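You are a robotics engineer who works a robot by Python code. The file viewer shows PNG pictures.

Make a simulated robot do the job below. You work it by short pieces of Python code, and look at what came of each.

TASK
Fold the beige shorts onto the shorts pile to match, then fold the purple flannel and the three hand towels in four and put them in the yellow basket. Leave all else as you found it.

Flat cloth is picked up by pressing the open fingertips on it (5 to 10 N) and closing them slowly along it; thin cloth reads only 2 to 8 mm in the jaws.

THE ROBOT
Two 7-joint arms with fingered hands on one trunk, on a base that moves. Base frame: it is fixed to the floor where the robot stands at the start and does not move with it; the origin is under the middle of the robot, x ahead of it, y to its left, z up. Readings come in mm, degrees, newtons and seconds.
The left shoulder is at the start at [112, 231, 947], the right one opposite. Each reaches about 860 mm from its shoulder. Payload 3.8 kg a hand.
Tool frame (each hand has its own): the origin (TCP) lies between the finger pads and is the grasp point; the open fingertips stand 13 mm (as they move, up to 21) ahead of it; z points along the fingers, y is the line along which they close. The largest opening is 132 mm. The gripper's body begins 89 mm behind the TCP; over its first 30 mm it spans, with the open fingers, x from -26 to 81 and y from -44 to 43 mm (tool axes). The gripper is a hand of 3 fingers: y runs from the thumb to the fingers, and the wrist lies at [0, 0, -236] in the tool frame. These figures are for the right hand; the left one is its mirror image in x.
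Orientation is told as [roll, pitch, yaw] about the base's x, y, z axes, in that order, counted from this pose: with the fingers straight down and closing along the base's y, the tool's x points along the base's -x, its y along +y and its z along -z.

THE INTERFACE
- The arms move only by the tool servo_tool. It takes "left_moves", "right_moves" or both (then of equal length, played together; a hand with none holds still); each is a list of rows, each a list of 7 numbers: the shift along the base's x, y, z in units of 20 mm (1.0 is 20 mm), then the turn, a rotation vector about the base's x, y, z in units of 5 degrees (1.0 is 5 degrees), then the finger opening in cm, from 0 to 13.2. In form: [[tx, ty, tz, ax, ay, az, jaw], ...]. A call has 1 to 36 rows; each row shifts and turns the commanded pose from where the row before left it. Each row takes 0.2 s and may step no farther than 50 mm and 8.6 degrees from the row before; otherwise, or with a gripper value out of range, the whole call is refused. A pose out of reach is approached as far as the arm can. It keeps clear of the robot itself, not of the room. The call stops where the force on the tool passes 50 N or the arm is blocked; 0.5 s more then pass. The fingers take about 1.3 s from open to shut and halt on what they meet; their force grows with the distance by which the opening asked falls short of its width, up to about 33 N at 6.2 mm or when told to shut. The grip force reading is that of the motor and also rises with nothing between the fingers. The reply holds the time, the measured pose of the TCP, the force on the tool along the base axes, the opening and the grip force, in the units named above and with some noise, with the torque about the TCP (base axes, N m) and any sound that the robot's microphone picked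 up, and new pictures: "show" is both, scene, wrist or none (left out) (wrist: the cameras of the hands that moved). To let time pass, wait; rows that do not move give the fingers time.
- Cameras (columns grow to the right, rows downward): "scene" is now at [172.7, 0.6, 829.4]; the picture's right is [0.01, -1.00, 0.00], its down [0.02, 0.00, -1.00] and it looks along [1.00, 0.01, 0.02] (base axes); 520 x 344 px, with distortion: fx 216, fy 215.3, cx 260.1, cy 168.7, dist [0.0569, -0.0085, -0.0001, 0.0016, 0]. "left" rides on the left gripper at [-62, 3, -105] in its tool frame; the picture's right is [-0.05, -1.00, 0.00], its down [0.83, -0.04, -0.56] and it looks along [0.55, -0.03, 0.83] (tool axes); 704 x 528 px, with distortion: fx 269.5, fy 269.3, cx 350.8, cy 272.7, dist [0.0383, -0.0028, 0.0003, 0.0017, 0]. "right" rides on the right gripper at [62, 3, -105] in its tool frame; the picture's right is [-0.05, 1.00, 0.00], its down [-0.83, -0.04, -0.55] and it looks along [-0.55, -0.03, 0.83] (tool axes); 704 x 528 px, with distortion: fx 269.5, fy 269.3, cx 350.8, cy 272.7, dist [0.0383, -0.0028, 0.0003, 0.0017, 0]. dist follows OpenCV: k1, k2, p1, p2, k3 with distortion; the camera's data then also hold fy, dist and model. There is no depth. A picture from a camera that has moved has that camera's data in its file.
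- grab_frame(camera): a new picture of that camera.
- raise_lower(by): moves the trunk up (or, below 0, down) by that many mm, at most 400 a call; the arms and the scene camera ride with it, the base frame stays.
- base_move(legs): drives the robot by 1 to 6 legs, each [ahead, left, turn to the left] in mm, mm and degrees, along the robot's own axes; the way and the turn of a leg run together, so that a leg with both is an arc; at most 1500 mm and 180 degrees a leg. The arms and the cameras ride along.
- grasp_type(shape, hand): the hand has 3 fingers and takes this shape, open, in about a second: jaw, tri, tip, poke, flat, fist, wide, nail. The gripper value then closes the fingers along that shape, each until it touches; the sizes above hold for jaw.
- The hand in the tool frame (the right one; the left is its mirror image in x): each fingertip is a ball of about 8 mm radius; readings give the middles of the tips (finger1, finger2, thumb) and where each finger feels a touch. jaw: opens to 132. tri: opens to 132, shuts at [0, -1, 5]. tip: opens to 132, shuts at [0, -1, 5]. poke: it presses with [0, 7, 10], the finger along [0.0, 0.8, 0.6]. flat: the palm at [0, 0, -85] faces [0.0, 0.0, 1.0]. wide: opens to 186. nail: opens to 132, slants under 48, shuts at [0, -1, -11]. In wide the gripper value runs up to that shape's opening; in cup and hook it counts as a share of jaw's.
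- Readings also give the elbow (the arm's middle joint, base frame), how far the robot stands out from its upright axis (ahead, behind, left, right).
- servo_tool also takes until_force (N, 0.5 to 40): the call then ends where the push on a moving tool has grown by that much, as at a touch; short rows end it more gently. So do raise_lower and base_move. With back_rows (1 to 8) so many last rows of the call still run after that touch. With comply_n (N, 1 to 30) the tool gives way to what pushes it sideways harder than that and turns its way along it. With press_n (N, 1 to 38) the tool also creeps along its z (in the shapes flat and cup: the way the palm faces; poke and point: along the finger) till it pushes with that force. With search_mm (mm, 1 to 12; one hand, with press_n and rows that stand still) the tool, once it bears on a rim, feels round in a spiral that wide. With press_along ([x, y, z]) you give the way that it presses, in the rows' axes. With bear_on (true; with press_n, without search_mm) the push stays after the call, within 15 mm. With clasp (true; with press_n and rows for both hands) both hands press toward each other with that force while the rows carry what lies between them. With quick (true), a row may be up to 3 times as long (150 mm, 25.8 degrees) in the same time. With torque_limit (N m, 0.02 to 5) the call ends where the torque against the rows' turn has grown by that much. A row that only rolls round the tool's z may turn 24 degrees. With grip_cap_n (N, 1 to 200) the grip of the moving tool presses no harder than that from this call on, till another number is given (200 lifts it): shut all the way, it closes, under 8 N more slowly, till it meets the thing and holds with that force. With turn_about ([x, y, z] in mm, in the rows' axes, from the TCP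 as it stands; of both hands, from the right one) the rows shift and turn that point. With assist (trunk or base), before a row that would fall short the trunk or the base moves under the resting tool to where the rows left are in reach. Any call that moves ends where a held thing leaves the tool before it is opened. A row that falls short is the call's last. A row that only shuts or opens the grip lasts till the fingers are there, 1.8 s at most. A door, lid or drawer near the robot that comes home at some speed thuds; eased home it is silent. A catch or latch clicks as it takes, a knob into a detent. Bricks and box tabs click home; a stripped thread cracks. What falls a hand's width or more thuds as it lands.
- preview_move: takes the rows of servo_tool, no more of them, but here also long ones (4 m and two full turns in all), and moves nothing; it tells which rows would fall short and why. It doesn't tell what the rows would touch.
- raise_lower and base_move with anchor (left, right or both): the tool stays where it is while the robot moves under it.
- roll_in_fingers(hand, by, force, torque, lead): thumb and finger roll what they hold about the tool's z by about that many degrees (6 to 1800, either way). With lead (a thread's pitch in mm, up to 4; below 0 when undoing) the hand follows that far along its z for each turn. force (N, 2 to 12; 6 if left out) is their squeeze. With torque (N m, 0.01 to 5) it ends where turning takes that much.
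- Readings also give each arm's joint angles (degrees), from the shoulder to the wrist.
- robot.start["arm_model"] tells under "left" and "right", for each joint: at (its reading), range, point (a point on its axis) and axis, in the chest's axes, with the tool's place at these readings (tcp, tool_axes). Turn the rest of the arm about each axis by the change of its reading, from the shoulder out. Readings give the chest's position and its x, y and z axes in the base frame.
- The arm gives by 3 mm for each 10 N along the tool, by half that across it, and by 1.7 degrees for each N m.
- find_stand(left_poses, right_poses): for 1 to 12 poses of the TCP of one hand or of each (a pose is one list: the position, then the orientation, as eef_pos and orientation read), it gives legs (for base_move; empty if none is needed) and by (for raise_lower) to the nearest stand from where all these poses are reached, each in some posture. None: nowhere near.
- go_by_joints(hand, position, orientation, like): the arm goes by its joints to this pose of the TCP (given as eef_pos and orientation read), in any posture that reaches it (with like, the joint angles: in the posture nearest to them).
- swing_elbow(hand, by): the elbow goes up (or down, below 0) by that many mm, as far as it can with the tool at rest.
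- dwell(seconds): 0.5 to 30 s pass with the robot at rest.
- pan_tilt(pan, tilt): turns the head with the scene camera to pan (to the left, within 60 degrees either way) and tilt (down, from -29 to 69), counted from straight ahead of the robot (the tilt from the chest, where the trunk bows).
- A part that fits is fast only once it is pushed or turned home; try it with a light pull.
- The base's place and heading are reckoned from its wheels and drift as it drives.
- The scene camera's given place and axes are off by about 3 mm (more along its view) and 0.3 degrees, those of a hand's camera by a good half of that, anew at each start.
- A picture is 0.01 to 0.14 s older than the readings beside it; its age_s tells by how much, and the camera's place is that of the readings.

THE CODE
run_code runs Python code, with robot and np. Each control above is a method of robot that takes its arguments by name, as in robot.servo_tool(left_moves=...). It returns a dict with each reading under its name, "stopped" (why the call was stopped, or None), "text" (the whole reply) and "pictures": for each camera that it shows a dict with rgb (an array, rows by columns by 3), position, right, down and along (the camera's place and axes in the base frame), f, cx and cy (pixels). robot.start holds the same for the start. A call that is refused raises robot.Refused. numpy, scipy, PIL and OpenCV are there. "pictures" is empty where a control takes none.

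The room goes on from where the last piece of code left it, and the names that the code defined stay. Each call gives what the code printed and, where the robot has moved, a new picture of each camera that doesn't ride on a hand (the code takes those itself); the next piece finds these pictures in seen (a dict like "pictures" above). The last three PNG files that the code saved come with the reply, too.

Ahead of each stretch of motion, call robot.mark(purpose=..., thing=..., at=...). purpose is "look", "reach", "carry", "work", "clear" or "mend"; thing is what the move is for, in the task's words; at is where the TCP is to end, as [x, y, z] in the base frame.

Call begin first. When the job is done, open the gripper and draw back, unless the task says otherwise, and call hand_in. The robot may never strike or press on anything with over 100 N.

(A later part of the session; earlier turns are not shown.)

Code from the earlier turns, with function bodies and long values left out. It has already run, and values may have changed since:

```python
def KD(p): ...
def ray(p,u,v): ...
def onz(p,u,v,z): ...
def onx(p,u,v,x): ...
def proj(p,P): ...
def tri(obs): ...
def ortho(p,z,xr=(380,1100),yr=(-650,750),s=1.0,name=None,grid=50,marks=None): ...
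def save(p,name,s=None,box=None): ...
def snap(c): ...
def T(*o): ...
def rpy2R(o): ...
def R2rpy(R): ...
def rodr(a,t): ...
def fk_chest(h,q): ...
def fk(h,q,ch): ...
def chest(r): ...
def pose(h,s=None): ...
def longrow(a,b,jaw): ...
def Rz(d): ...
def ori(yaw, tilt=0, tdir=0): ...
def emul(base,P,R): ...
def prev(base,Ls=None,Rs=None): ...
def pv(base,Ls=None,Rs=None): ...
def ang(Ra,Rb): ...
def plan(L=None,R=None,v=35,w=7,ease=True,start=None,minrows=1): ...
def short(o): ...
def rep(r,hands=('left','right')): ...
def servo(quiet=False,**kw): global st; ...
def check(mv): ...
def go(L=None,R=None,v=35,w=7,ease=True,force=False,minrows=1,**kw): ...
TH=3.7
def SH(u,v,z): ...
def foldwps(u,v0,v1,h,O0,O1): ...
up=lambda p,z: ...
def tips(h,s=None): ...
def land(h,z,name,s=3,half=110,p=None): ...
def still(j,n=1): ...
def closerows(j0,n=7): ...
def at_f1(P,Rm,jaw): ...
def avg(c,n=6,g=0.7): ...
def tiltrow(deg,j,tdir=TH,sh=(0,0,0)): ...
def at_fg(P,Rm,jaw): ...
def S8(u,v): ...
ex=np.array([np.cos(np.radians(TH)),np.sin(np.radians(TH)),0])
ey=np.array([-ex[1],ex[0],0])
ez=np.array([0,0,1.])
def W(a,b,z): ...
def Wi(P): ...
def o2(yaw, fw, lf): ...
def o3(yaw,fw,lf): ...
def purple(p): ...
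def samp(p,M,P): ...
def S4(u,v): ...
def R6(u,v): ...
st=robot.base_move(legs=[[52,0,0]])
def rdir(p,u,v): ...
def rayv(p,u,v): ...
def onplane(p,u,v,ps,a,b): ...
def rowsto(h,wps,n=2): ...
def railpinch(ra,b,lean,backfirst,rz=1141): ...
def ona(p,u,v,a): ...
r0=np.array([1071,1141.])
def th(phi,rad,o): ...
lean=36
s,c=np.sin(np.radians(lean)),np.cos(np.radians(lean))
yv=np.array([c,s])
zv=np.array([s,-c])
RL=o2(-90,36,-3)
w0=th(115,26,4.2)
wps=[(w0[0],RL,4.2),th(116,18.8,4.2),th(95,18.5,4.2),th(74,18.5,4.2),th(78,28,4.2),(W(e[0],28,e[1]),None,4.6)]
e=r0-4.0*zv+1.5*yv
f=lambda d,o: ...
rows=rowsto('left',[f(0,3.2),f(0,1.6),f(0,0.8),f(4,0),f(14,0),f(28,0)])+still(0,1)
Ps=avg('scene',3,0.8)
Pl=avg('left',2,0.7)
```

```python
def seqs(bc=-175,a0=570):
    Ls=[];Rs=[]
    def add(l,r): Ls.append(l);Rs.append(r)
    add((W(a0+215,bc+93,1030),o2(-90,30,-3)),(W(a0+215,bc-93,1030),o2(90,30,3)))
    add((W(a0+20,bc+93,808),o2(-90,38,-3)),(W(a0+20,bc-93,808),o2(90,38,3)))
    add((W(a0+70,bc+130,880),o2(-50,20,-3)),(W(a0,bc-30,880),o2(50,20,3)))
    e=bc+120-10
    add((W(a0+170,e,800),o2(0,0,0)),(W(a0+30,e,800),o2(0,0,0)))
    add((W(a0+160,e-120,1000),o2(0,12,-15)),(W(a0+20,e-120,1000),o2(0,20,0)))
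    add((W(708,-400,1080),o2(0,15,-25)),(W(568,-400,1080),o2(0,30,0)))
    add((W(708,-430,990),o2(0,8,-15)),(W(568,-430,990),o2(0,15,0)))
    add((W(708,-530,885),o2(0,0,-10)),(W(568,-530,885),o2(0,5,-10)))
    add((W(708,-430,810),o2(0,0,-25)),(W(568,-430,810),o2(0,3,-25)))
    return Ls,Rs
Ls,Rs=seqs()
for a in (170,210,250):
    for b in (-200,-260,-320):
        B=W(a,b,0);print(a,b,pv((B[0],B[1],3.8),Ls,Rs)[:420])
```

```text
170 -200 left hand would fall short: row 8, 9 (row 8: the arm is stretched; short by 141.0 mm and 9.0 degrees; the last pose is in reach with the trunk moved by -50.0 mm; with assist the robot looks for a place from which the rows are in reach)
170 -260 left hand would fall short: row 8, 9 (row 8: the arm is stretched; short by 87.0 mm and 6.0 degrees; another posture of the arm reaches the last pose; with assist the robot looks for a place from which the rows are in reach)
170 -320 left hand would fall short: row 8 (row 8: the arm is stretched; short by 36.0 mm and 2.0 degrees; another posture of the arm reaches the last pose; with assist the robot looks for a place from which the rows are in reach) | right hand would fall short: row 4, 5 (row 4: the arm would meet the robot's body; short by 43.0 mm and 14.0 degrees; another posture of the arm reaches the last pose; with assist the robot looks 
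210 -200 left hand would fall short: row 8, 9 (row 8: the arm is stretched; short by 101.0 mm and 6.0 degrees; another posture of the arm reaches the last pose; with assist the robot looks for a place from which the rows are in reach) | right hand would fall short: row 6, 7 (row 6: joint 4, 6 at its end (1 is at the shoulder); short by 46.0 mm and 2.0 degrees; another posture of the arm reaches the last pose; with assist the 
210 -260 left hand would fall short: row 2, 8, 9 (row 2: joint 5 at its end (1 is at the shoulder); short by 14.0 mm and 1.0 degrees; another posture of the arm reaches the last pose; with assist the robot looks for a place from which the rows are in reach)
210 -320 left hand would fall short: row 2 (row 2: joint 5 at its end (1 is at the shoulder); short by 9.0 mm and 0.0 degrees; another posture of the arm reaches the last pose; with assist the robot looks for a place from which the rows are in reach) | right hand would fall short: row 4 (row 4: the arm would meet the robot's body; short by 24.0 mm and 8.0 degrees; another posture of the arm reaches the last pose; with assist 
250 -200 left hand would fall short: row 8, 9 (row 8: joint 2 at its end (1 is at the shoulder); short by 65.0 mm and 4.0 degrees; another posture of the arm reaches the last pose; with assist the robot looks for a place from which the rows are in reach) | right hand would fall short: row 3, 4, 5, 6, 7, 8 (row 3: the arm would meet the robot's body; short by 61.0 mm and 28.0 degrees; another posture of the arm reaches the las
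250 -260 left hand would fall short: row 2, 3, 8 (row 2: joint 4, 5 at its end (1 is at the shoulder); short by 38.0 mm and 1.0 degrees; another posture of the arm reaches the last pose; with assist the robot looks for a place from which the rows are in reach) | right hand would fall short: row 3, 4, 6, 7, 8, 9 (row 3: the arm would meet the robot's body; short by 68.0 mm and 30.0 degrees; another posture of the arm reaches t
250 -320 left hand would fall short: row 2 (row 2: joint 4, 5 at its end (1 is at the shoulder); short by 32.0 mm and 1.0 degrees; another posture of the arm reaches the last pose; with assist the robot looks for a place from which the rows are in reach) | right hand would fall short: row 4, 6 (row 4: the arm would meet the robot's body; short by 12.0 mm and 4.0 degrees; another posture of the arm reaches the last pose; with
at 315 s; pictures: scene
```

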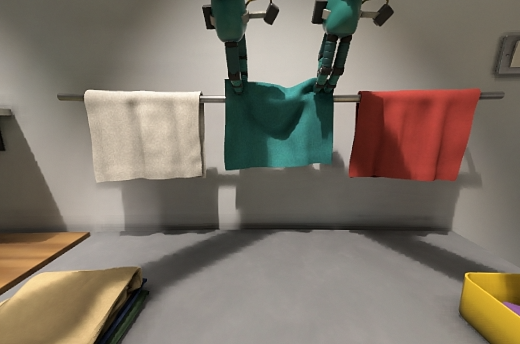

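```python
for a0 in (680,720,750):
    Ls,Rs=seqs(-61,a0);print(a0,pv(None,Ls[:5],Rs[:5])[:600])
Ls,Rs=seqs()
for a in (150,190,230):
    for b in (-360,-420):
        B=W(a,b,0);print(a,b,pv((B[0],B[1],3.8),Ls[5:],Rs[5:])[:300])
```

```text
680 every row is in reach
720 every row is in reach
750 every row is in reach
150 -360 left hand would fall short: row 3 (row 3: the arm is stretched; short by 23.0 mm and 2.0 degrees; another posture of the arm reaches the last pose; with assist the robot looks for a place from which the rows are in reach)
150 -420 every row is in reach
190 -360 every row is in reach
190 -420 every row is in reach
230 -360 every row is in reach
230 -420 every row is in reach
at 315 s; pictures: scene
```

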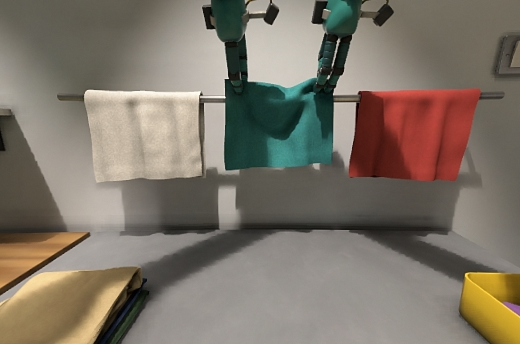

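```python
def both(pts,bl,br,fl=-3,fr=3):
    L=[(W(a,bl,z),o2(-90,f,fl),0) for a,z,f in pts];R=[(W(a,br,z),o2(90,f,fr),0) for a,z,f in pts];return L,R
L,R=both([(1035,1188,36),(985,1190,38),(925,1145,34),(895,1075,28),(905,1010,24)],32,-154)
robot.mark(purpose='carry',thing='teal hand towel',at=L[-1][0].tolist())
go(L=L,R=R,v=25,grip_cap_n=13)
st=robot.pan_tilt(pan=-3,tilt=35)
Ps=avg('scene',4,0.8);Pl=avg('left',2,0.7);Pr=avg('right',2,0.7);save(Ps,'s.png',6,box=(140,0,400,190));save(Pl,'l.png',1.5);save(Pr,'r.png',1.5);print(st['left_fingertips'],st['right_fingertips'])
```

```text
t 318.1 stopped: None
  left [901.0, 91.9, 1008.6] [24.0, -3.1, -87.2] F [-0.1, -0.3, -0.2] open 6.1 grip 13.0 q [108, 47, -90, 99, -99, 68, -101]
  right [913.6, -95.2, 1009.9] [-24.3, -3.2, 94.3] F [0.3, -0.9, -0.8] open 0.2 grip 13.0 q [81, 53, -56, 105, 67, -88, -114]
  > left joints allow a turn about the tool's z of: [70.0, -280.0]
  > right joints allow a turn about the tool's z of: [300.0, -60.0]
[[-11.6, 8.0, 3.8], [12.2, 7.8, 3.7], [0.0, -10.0, 2.8]] [[12.3, 6.9, 7.0], [-11.5, 8.7, 7.1], [-0.2, -10.5, 4.9]]
at 321 s; pictures: scene, s.png, l.png, r.png
```

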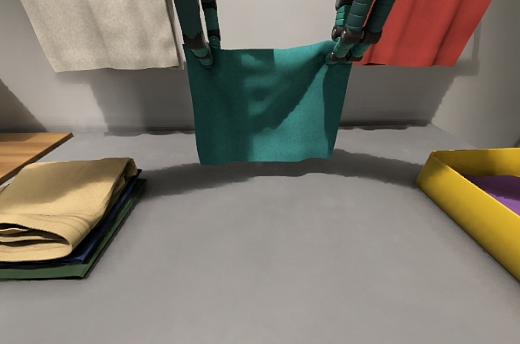

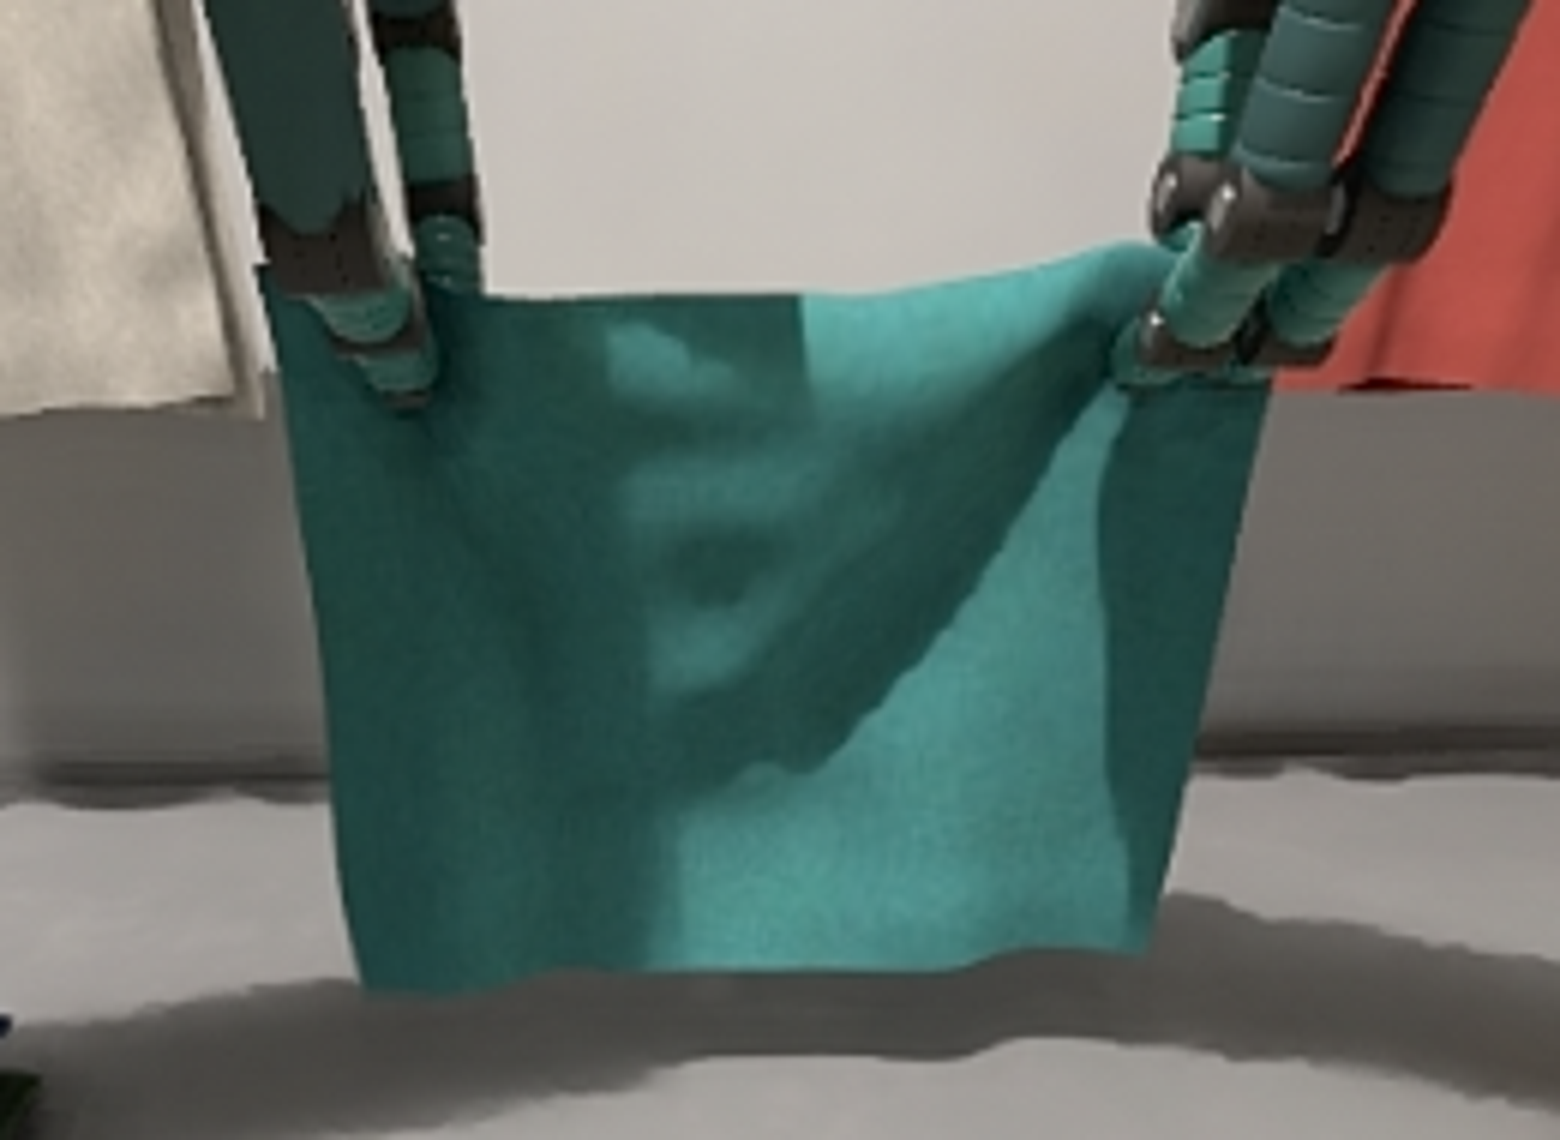

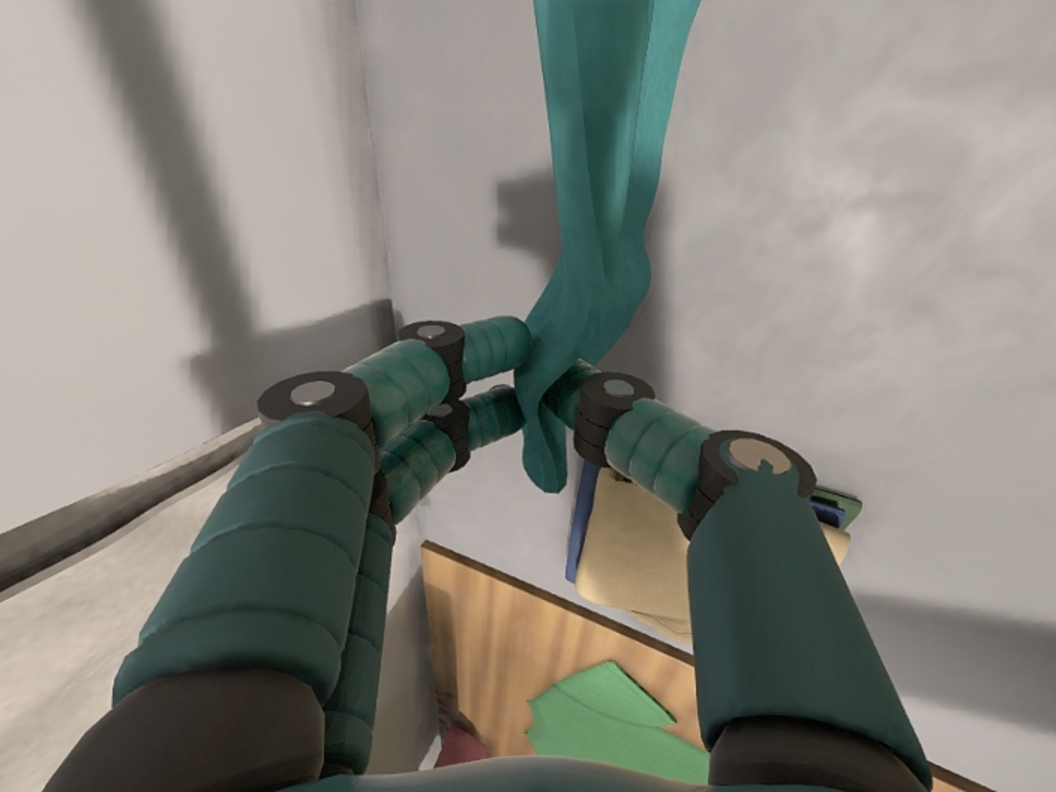

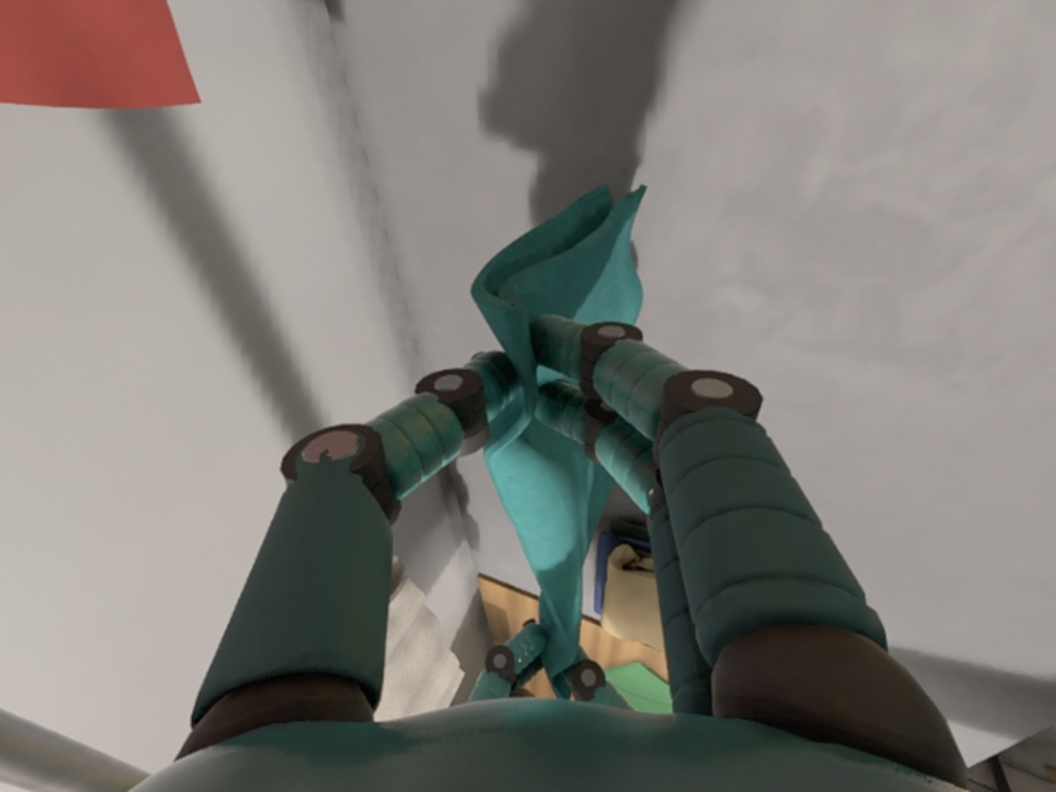

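```python
C=T((Ps,140+1147/6,955/6,1),(Pr,644,186,1.5));print(Wi(C),ona(Ps,140+365/6,995/6,905),ona(Ps,140+700/6,970/6,900))
```

```text
[ 918.3 -119.6  827.7] [1.2 3.2]
[ 908.6 -178.6  827.7] [905.   69.1 821.7] [900.  -36.6 831.1]
at 321 s; pictures: none, as the robot has not moved
```

```python
L,R=both([(900,976,25),(866,960,28),(822,928,31),(775,880,34),(735,832,37),(712,808,38)],33,-155)
robot.mark(purpose='carry',thing='teal hand towel',at=L[-1][0].tolist())
go(L=L,R=R,v=22)
Ps=avg('scene',4,0.8);Pl=avg('left',2,0.7);Pr=avg('right',2,0.7);save(Ps,'s.png',3);save(Pl,'l.png',1.5);save(Pr,'r.png',1.5)
```

```text
t 324.9 stopped: None
  left [708.3, 77.6, 809.2] [38.0, -2.9, -87.1] F [-0.3, 0.0, -0.2] open 6.1 grip 13.1 q [86, 31, -110, 131, -156, 90, -46]
  right [720.6, -108.6, 807.1] [-37.6, -2.5, 94.7] F [-0.2, 0.0, 0.3] open 0.2 grip 12.8 q [51, 51, -82, 139, 9, -91, -81]
  > left joints allow a turn about the tool's z of: [150.0, -240.0]
  > right joints allow a turn about the tool's z of: [220.0, -160.0]
at 325 s; pictures: scene, s.png, l.png, r.png
```

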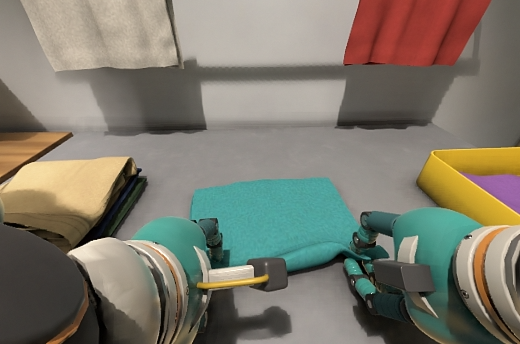

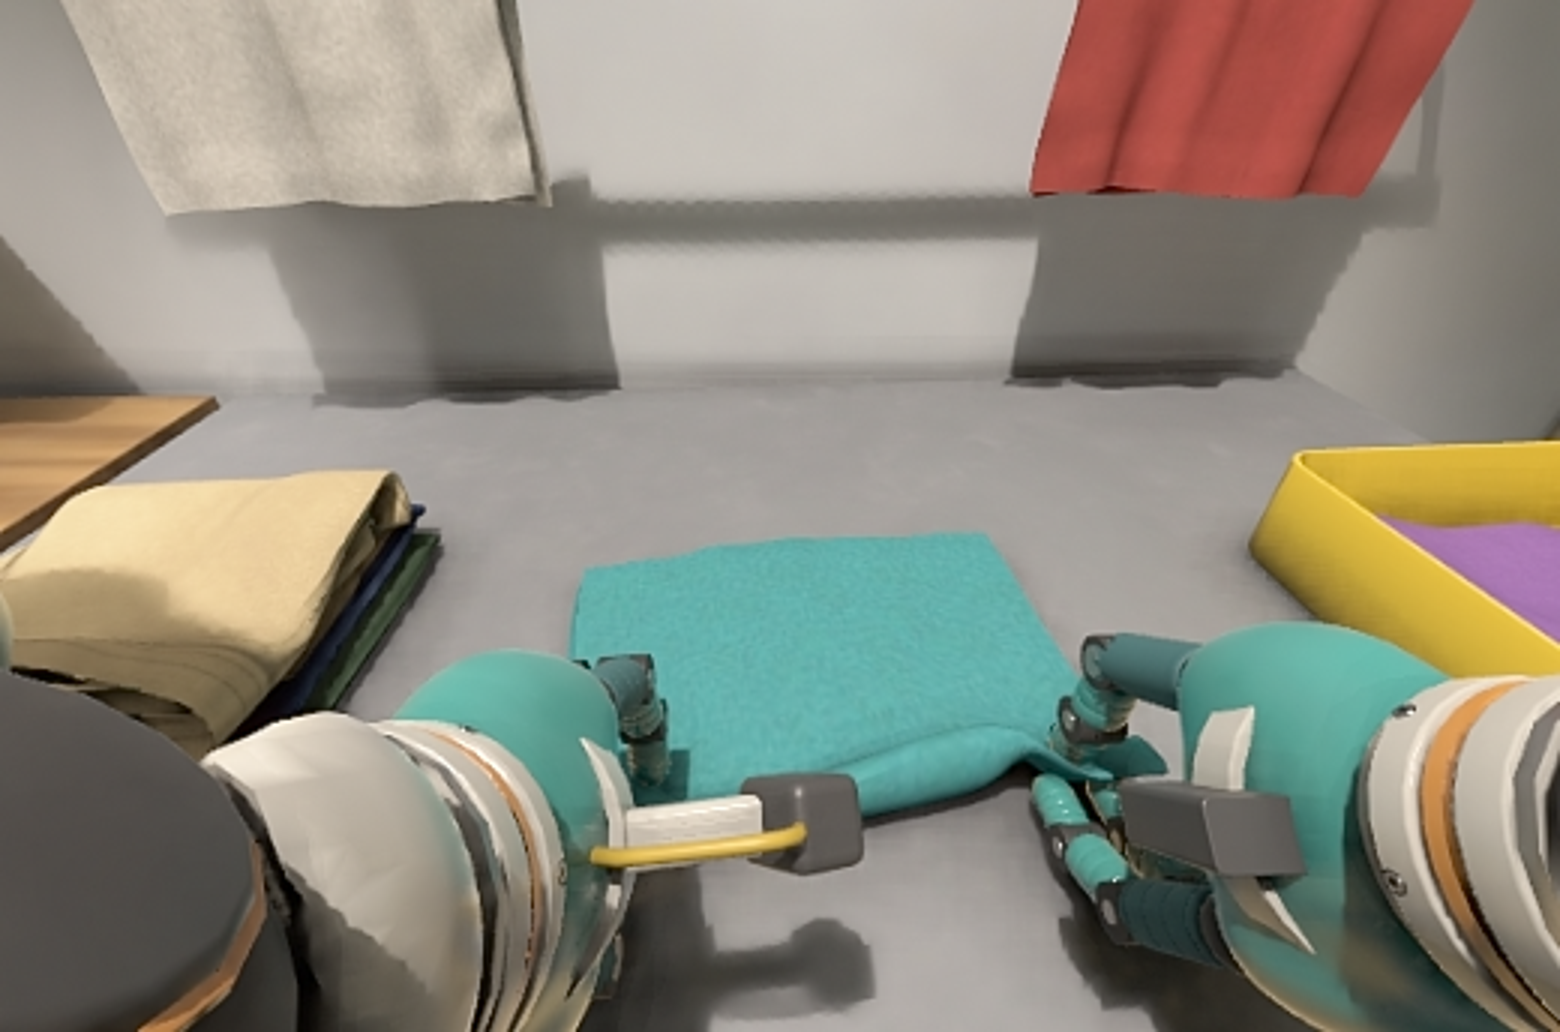

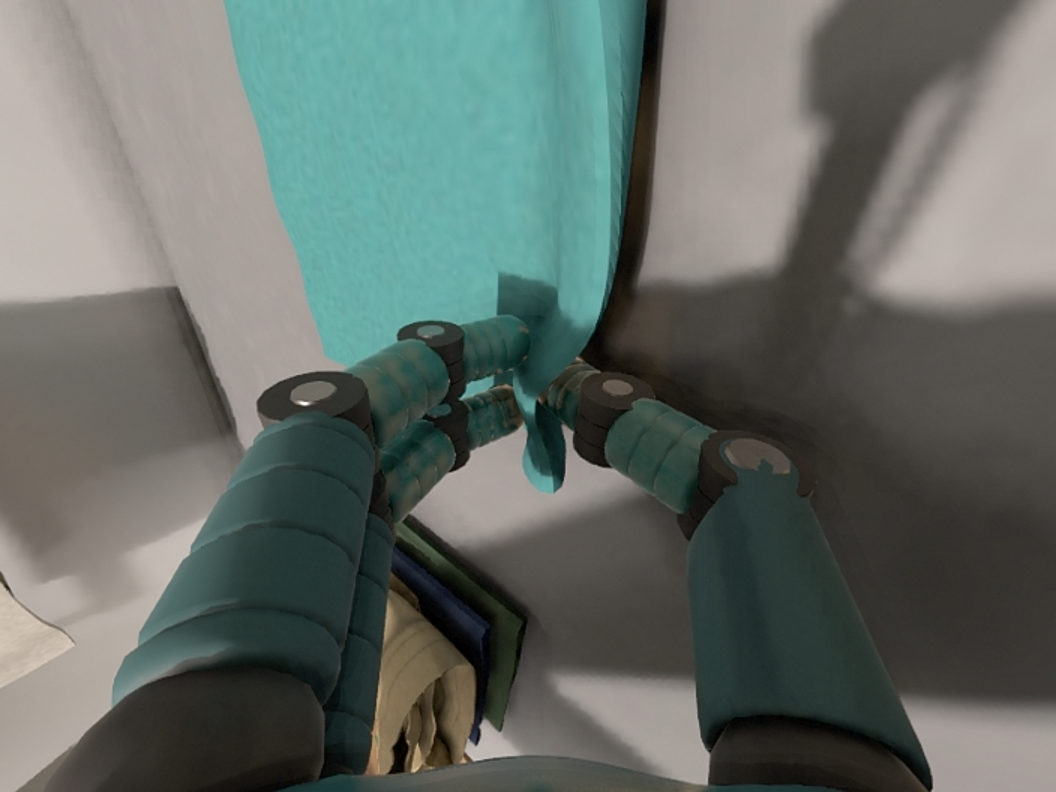

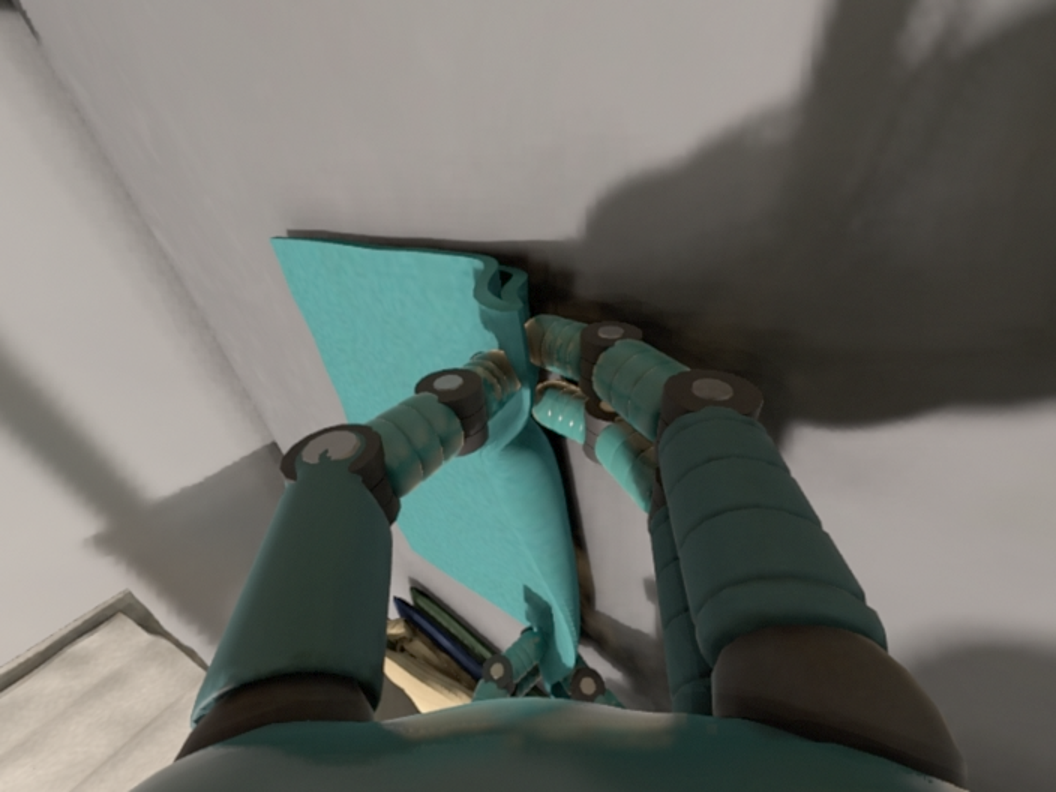

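```python
robot.mark(purpose='clear',thing='teal hand towel',at=W(850,60,885).tolist())
L=[(W(710,34,813),None,2.6),(W(694,37,820),o2(-90,34,-3),4.0),(W(705,55,870),o2(-75,22,-3),4.5),(W(790,75,895),o2(-35,8,-3),5),(W(855,62,885),o2(0,0,0),5)]
R=[(W(710,-156,812),None,2.6),(W(694,-158,819),o2(90,34,3),4.0),(W(695,-150,870),o2(75,22,3),4.5),(W(705,-80,895),o2(40,10,3),5),(W(715,10,885),o2(0,4,0),5)]
go(L=L,R=R,v=28,minrows=18)
Ps=avg('scene',4,0.8);Pl=avg('left',2,0.7);Pr=avg('right',2,0.7);save(Ps,'s.png',3)
def orthoW(p,z,ar,br,s,name,grid=20,marks=None):
    q=dict(p);Rw=np.stack([ex,ey,ez]);
    for k in ('position','right','down','along'): q[k]=Rw@np.array(p[k])
    return ortho(q,z,xr=ar,yr=br,s=s,name=name,grid=grid,marks=[Rw@np.array(m) for m in marks] if marks is not None else None)
orthoW(Pl,788,(660,940),(-220,120),4,'l.png',marks=tips('left'));orthoW(Pr,788,(660,940),(-220,120),4,'r.png',marks=tips('right'))
```

```text
t 329.6 stopped: None
  left [847.6, 117.8, 884.1] [-0.1, 0.2, 3.6] F [0.0, -0.2, 0.8] open 49.1 grip 0.1 q [90, 41, -82, 88, -90, 78, -25]
  right [713.8, 56.9, 886.9] [-0.1, -4.0, 3.5] F [0.4, -1.0, 0.0] open 49.6 grip 0.1 q [77, 23, -65, 108, 68, -100, 5]
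  > left joints allow a turn about the tool's z of: [140.0, -200.0]
  > right joints allow a turn about the tool's z of: [170.0, -180.0]
at 330 s; pictures: scene, s.png, l.png, r.png
```

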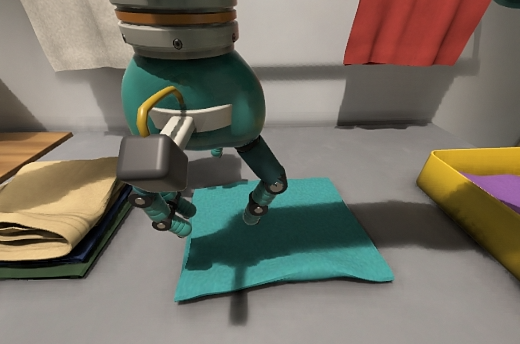

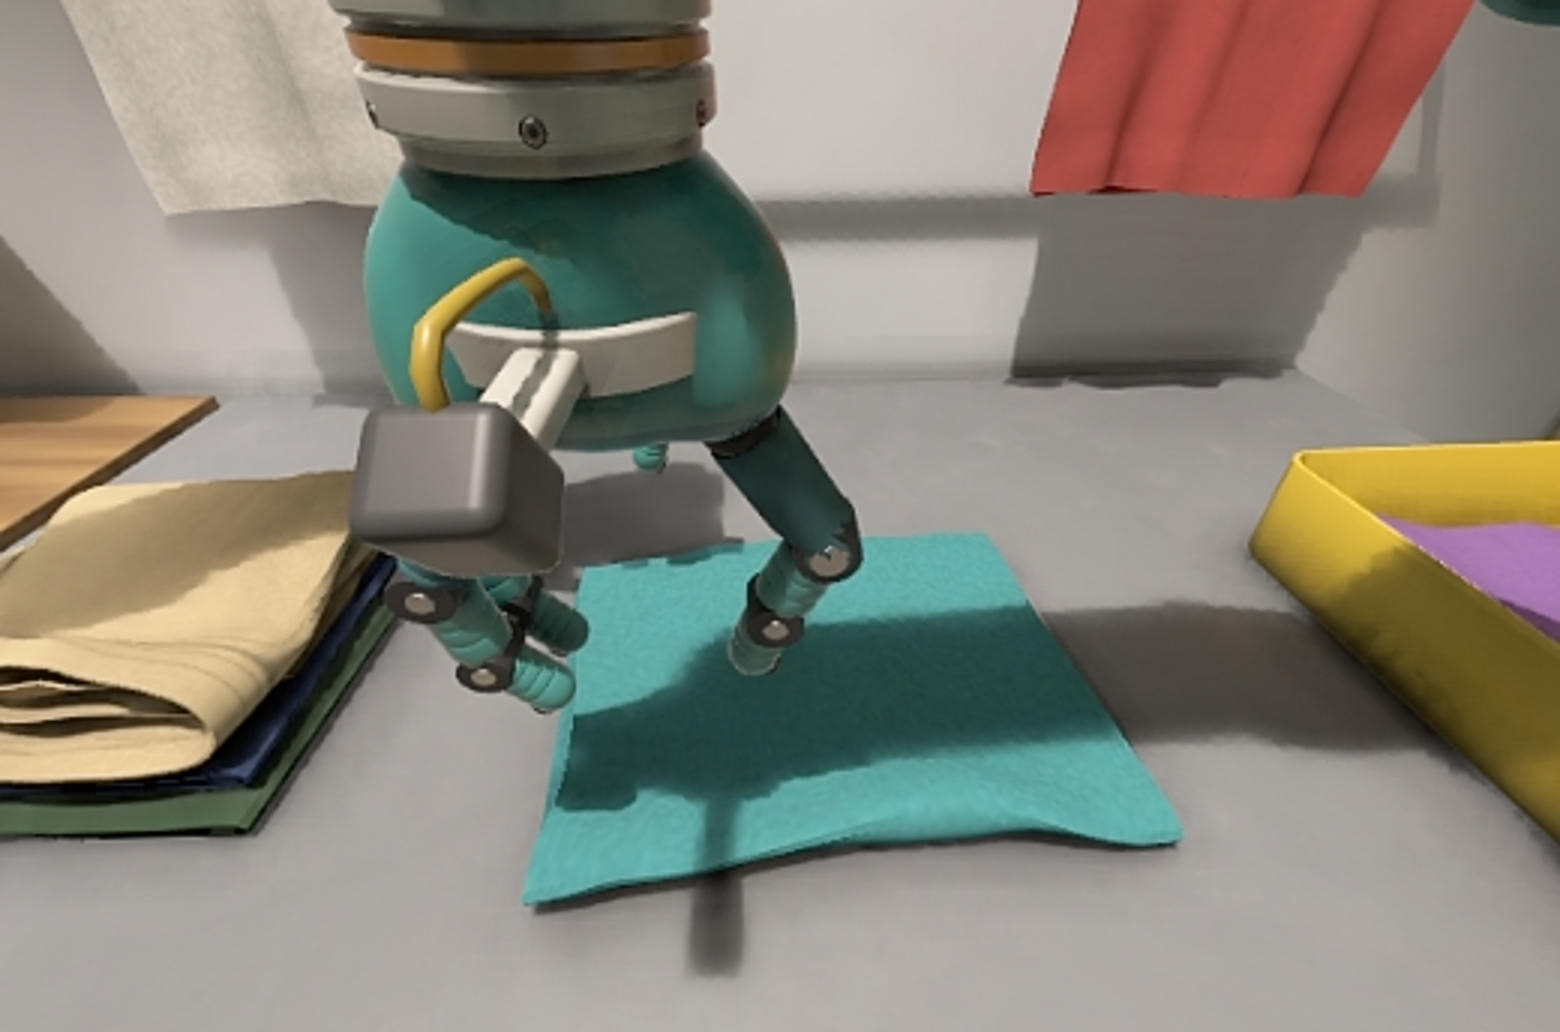

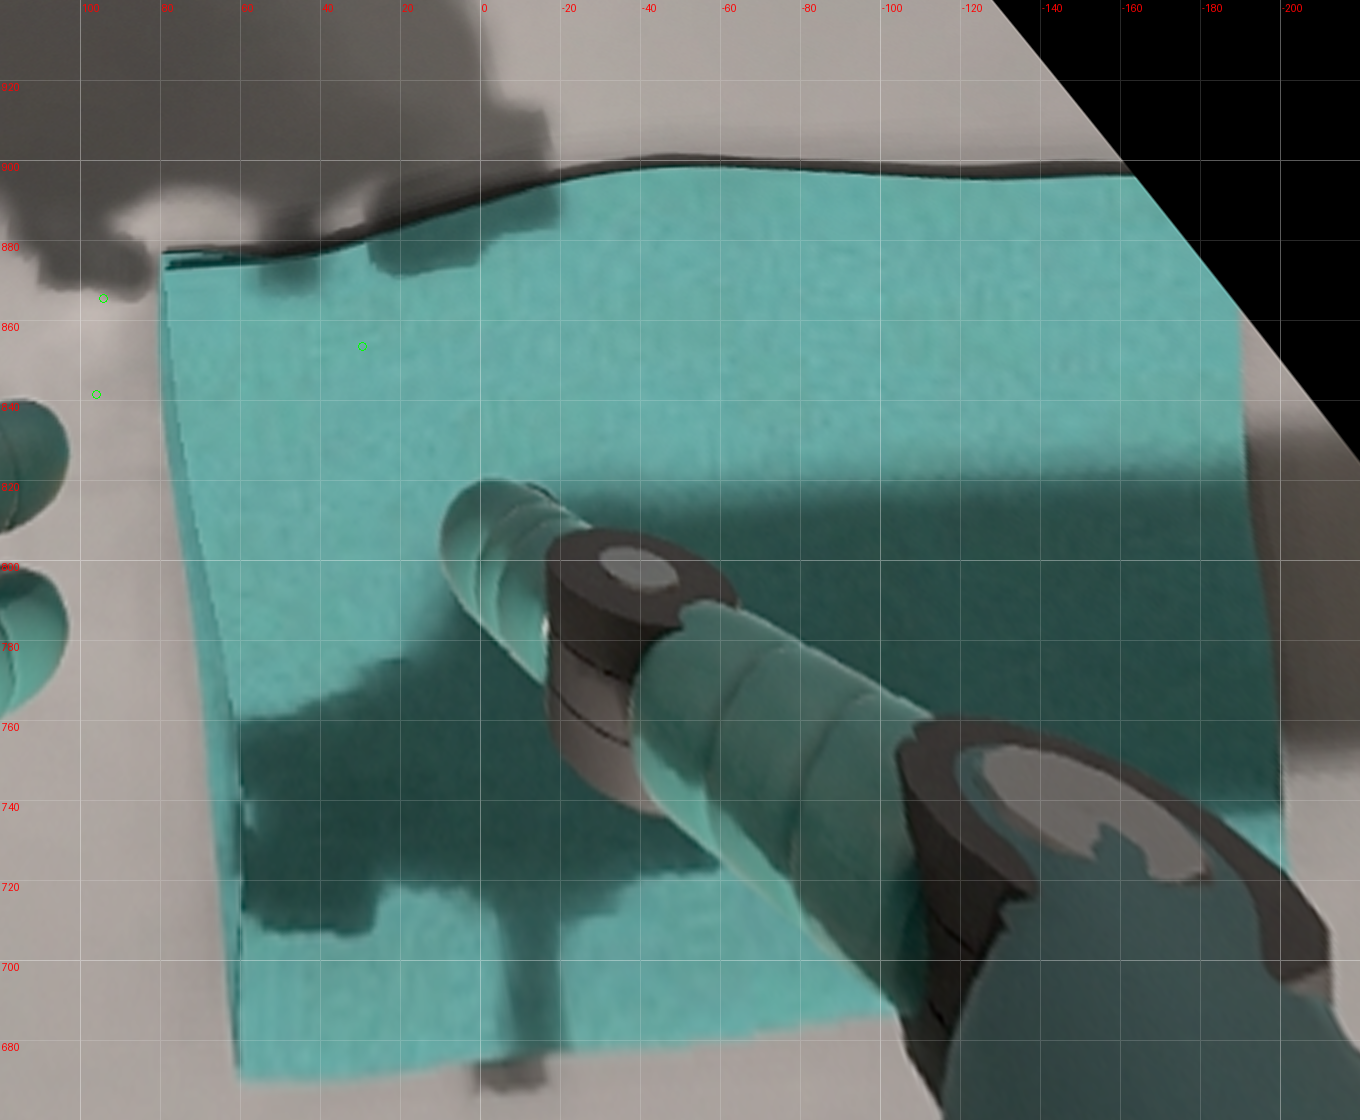

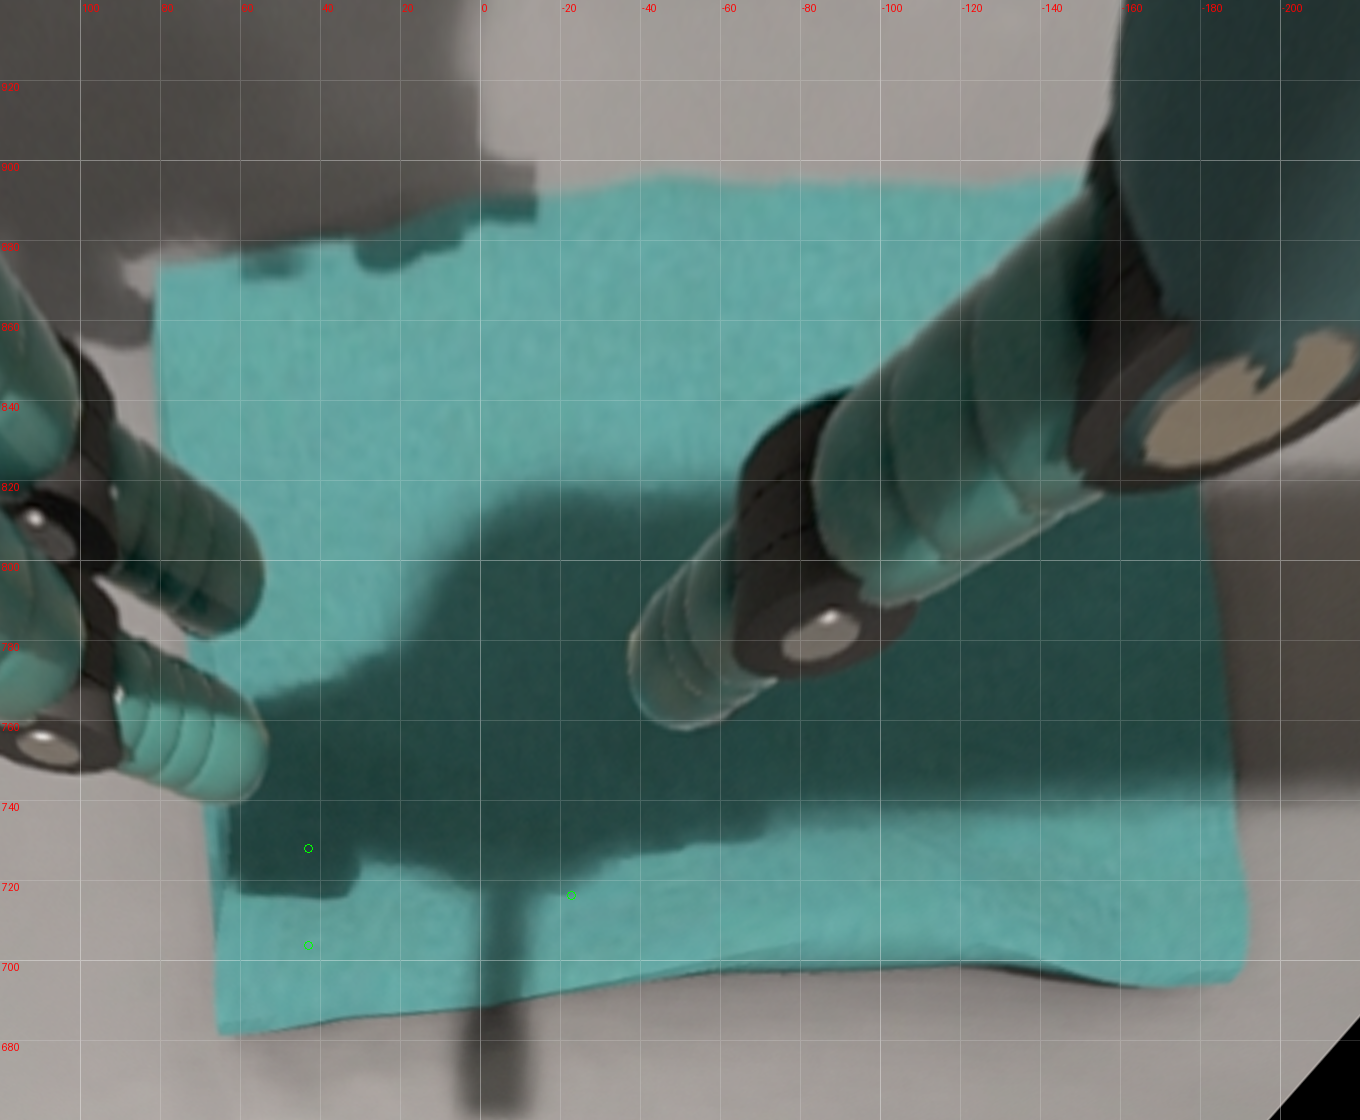

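```python
def edgepose(a,be,ang_,o=4.2,z=806):
    Rm=o2(ang_,0,-5);return at_fg(W(a,be+10,z-5-2.5),Rm,o)
pl=edgepose(848,79,4.4);pr=edgepose(709,67.5,4.4);print(Wi(pl[0]),Wi(pr[0]))
robot.mark(purpose='reach',thing='teal hand towel',at=pl[0].tolist())
go(L=[(pl[0]+[0,0,35],pl[1],4.2),pl],R=[(pr[0]+[0,-5,35],pr[1],4.2),pr],v=25)
def info():
    for h in ('left','right'):
        F=np.array(st[h+'_wrist_force']);M=np.array(st[h+'_torque']);print(h,'F',F,'M',M,'cop b',round(1000*np.dot(M,ex)/max(F[2],.1),1),'cop a',round(-1000*np.dot(M,ey)/max(F[2],.1),1),[Wi(t).tolist() for t in tips(h)])
    print([l for l in st['text'].split('\n') if 'touch' in l or 'press' in l])
servo(left_moves=[[0,0,-6/20,0,0,0,4.2]]+still(4.2,5),right_moves=[[0,0,-6/20,0,0,0,4.2]]+still(4.2,5),press_n=9,press_along=[0,0,-1],bear_on=True);info()
Pl=avg('left',2,0.7);Pr=avg('right',2,0.7);save(Pl,'l.png',3,box=(150,100,550,400));save(Pr,'r.png',3,box=(150,100,550,400))
```

```text
[850.2  60.6 806. ] [711.2  49.1 806. ]
t 331.2 stopped: None
  left [846.8, 116.4, 807.1] [-4.7, 0.2, 7.9] F [0.3, 0.7, 0.3] open 42.7 grip 0.0 q [82, 40, -84, 85, -95, 69, -24]
  right [704.4, 93.0, 804.3] [-4.8, 0.3, 8.4] F [-0.4, -0.7, -0.4] open 41.4 grip 0.1 q [75, 12, -73, 91, 65, -95, -4]
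  > left joints allow a turn about the tool's z of: [140.0, -200.0]
  > right joints allow a turn about the tool's z of: [190.0, -170.0]
t 332.9 stopped: None
  left [845.9, 115.0, 796.3] [-4.7, 0.1, 7.8] F [-0.3, 1.1, 8.5] open 41.4 grip 0.0 q [81, 39, -84, 84, -96, 68, -24]
  right [706.3, 94.7, 796.8] [-4.8, 0.1, 8.2] F [0.5, -1.4, 9.0] open 41.6 grip 0.0 q [74, 12, -74, 90, 64, -94, -4]
  > left_touch: [[-11.5, 28.2, 15.1], [10.0, 28.6, 15.5], -]
  > right_touch: [[10.9, 27.7, 13.6], [-12.6, 28.0, 13.8], -]
  > left joints allow a turn about the tool's z of: [140.0, -200.0]
  > right joints allow a turn about the tool's z of: [190.0, -170.0]
left F [-0.3  1.1  8.5] M [0.1 0.1 0. ] cop b 14.5 cop a -5.0 [[861.6, 89.1, 789.2], [837.8, 87.5, 789.0], [853.2, 29.7, 794.5]]
right F [ 0.5 -1.4  9. ] M [ 0.1  0.  -0. ] cop b 6.7 cop a -0.7 [[697.6, 75.2, 789.7], [720.3, 77.4, 789.8], [713.4, 18.3, 795.8]]
['left_still pressing with: 9', 'left_touch: [[-11.5, 28.2, 15.1], [10.0, 28.6, 15.5], -]', 'right_still pressing with: 9', 'right_touch: [[10.9, 27.7, 13.6], [-12.6, 28.0, 13.8], -]']
at 333 s; pictures: scene, l.png, r.png
```

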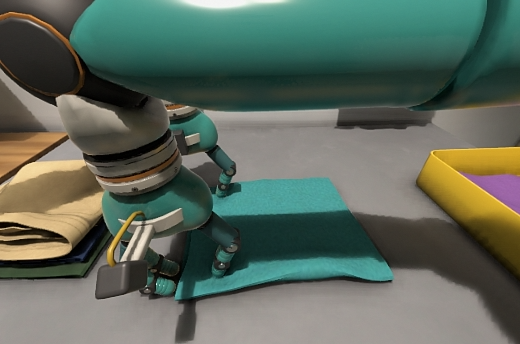

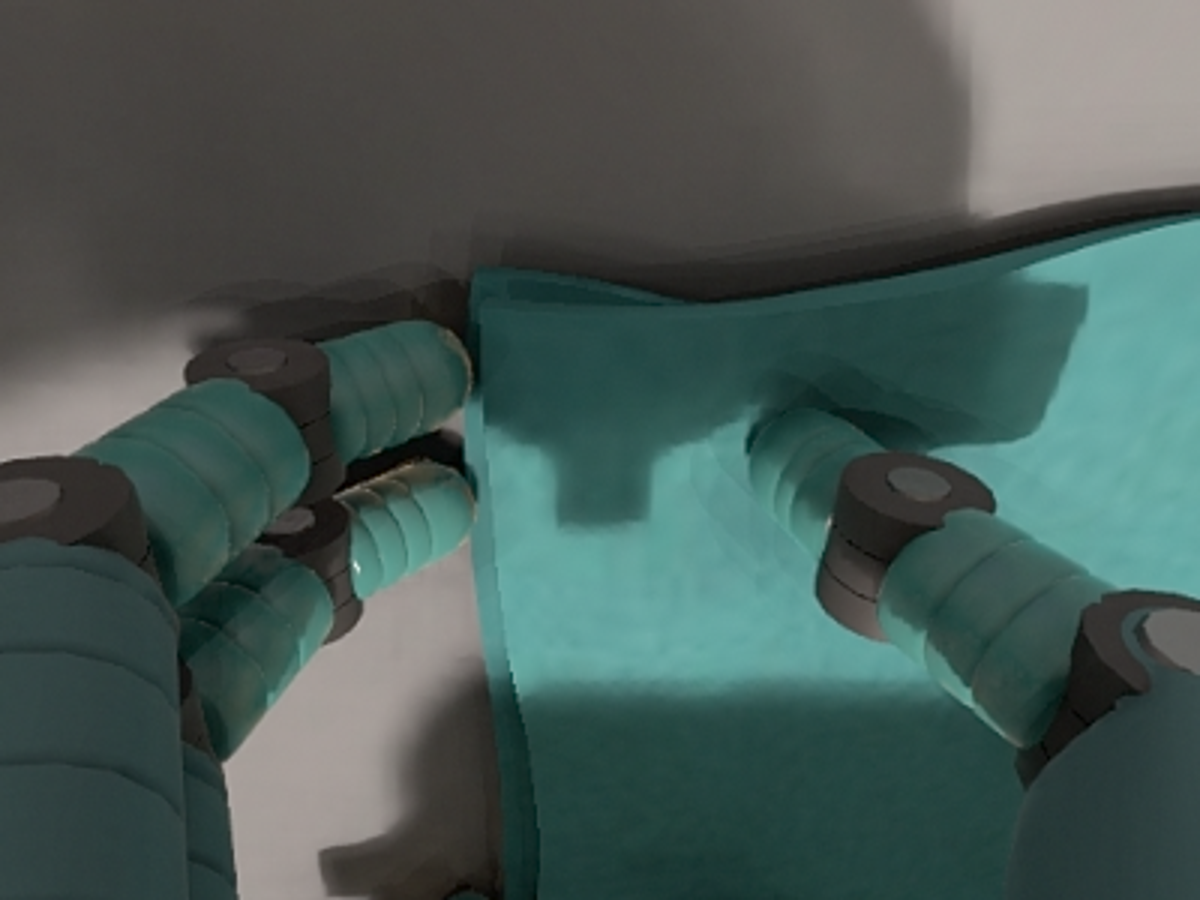

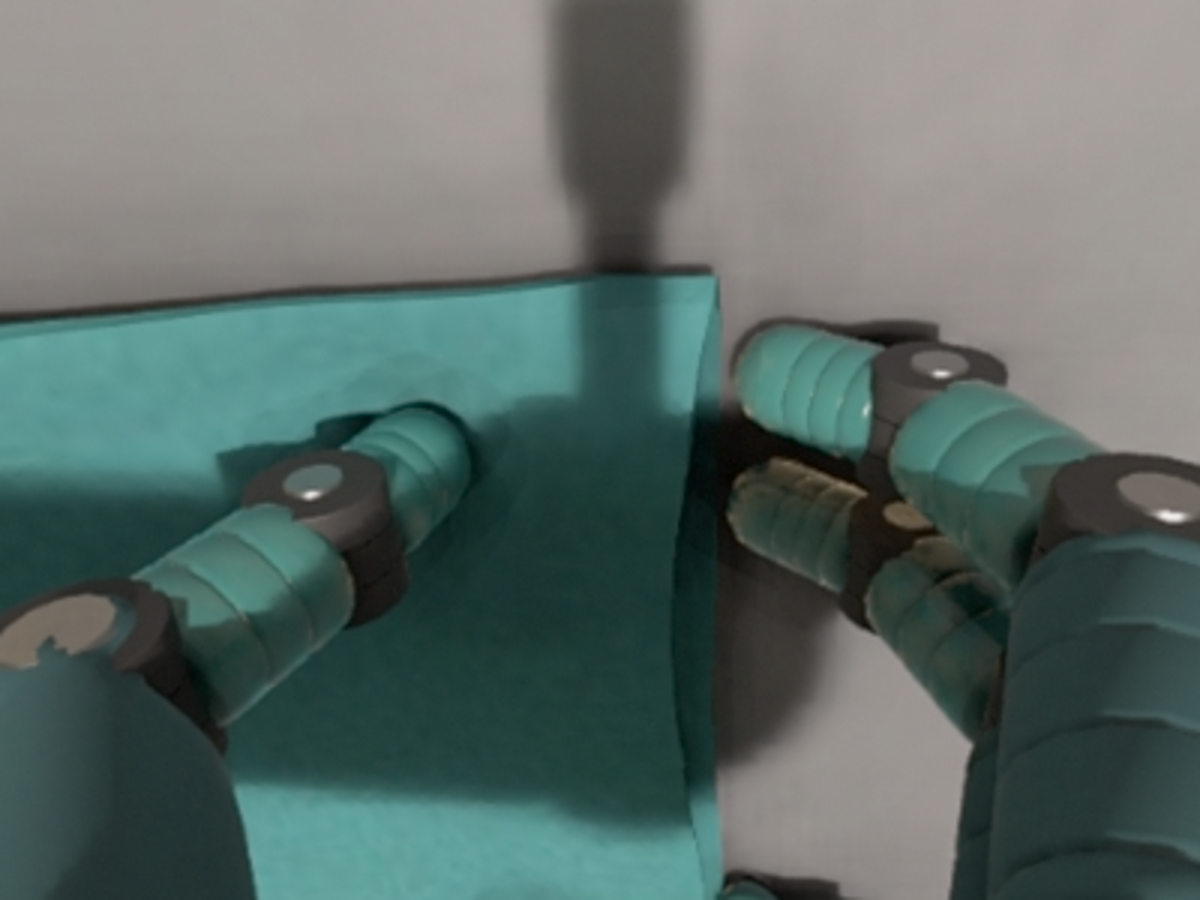

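```python
robot.mark(purpose='work',thing='teal hand towel',at=pose('left')[0].tolist())
js=np.linspace(4.2,0,8)[1:]
servo(left_moves=[tiltrow(-0.2,j,TH+94) for j in js]+still(0,2),right_moves=[tiltrow(-0.3,j,TH+94) for j in js]+still(0,2),press_n=9,press_along=[0,0,-1],grip_cap_n=13);info()
Pl=avg('left',2,0.6);Pr=avg('right',2,0.6);save(Pl,'l.png',3,box=(150,100,550,400));save(Pr,'r.png',3,box=(150,100,550,400))
```

```text
t 335.2 stopped: None
  left [846.1, 113.7, 793.5] [-6.6, 0.3, 8.2] F [-1.4, 1.2, 9.1] open 19.7 grip 13.5 q [80, 40, -84, 84, -96, 66, -24]
  right [705.4, 95.2, 794.0] [-7.5, 0.2, 8.3] F [2.4, 0.1, 7.5] open 17.6 grip 13.1 q [75, 10, -75, 88, 64, -96, -4]
  > left_touch: [[-15.0, 10.7, 11.6], -, -]
  > left joints allow a turn about the tool's z of: [140.0, -200.0]
  > right joints allow a turn about the tool's z of: [190.0, -170.0]
left F [-1.4  1.2  9.1] M [-0.1 -0.1 -0. ] cop b -7.0 cop a 6.2 [[863.2, 72.2, 789.2], [839.1, 71.0, 788.7], [852.9, 46.5, 794.0]]
right F [2.4 0.1 7.5] M [-0.1 -0.1  0. ] cop b -13.8 cop a 7.1 [[696.6, 59.2, 789.9], [720.9, 62.2, 789.6], [711.8, 37.5, 794.6]]
['left_touch: [[-15.0, 10.7, 11.6], -, -]']
at 335 s; pictures: scene, l.png, r.png
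```

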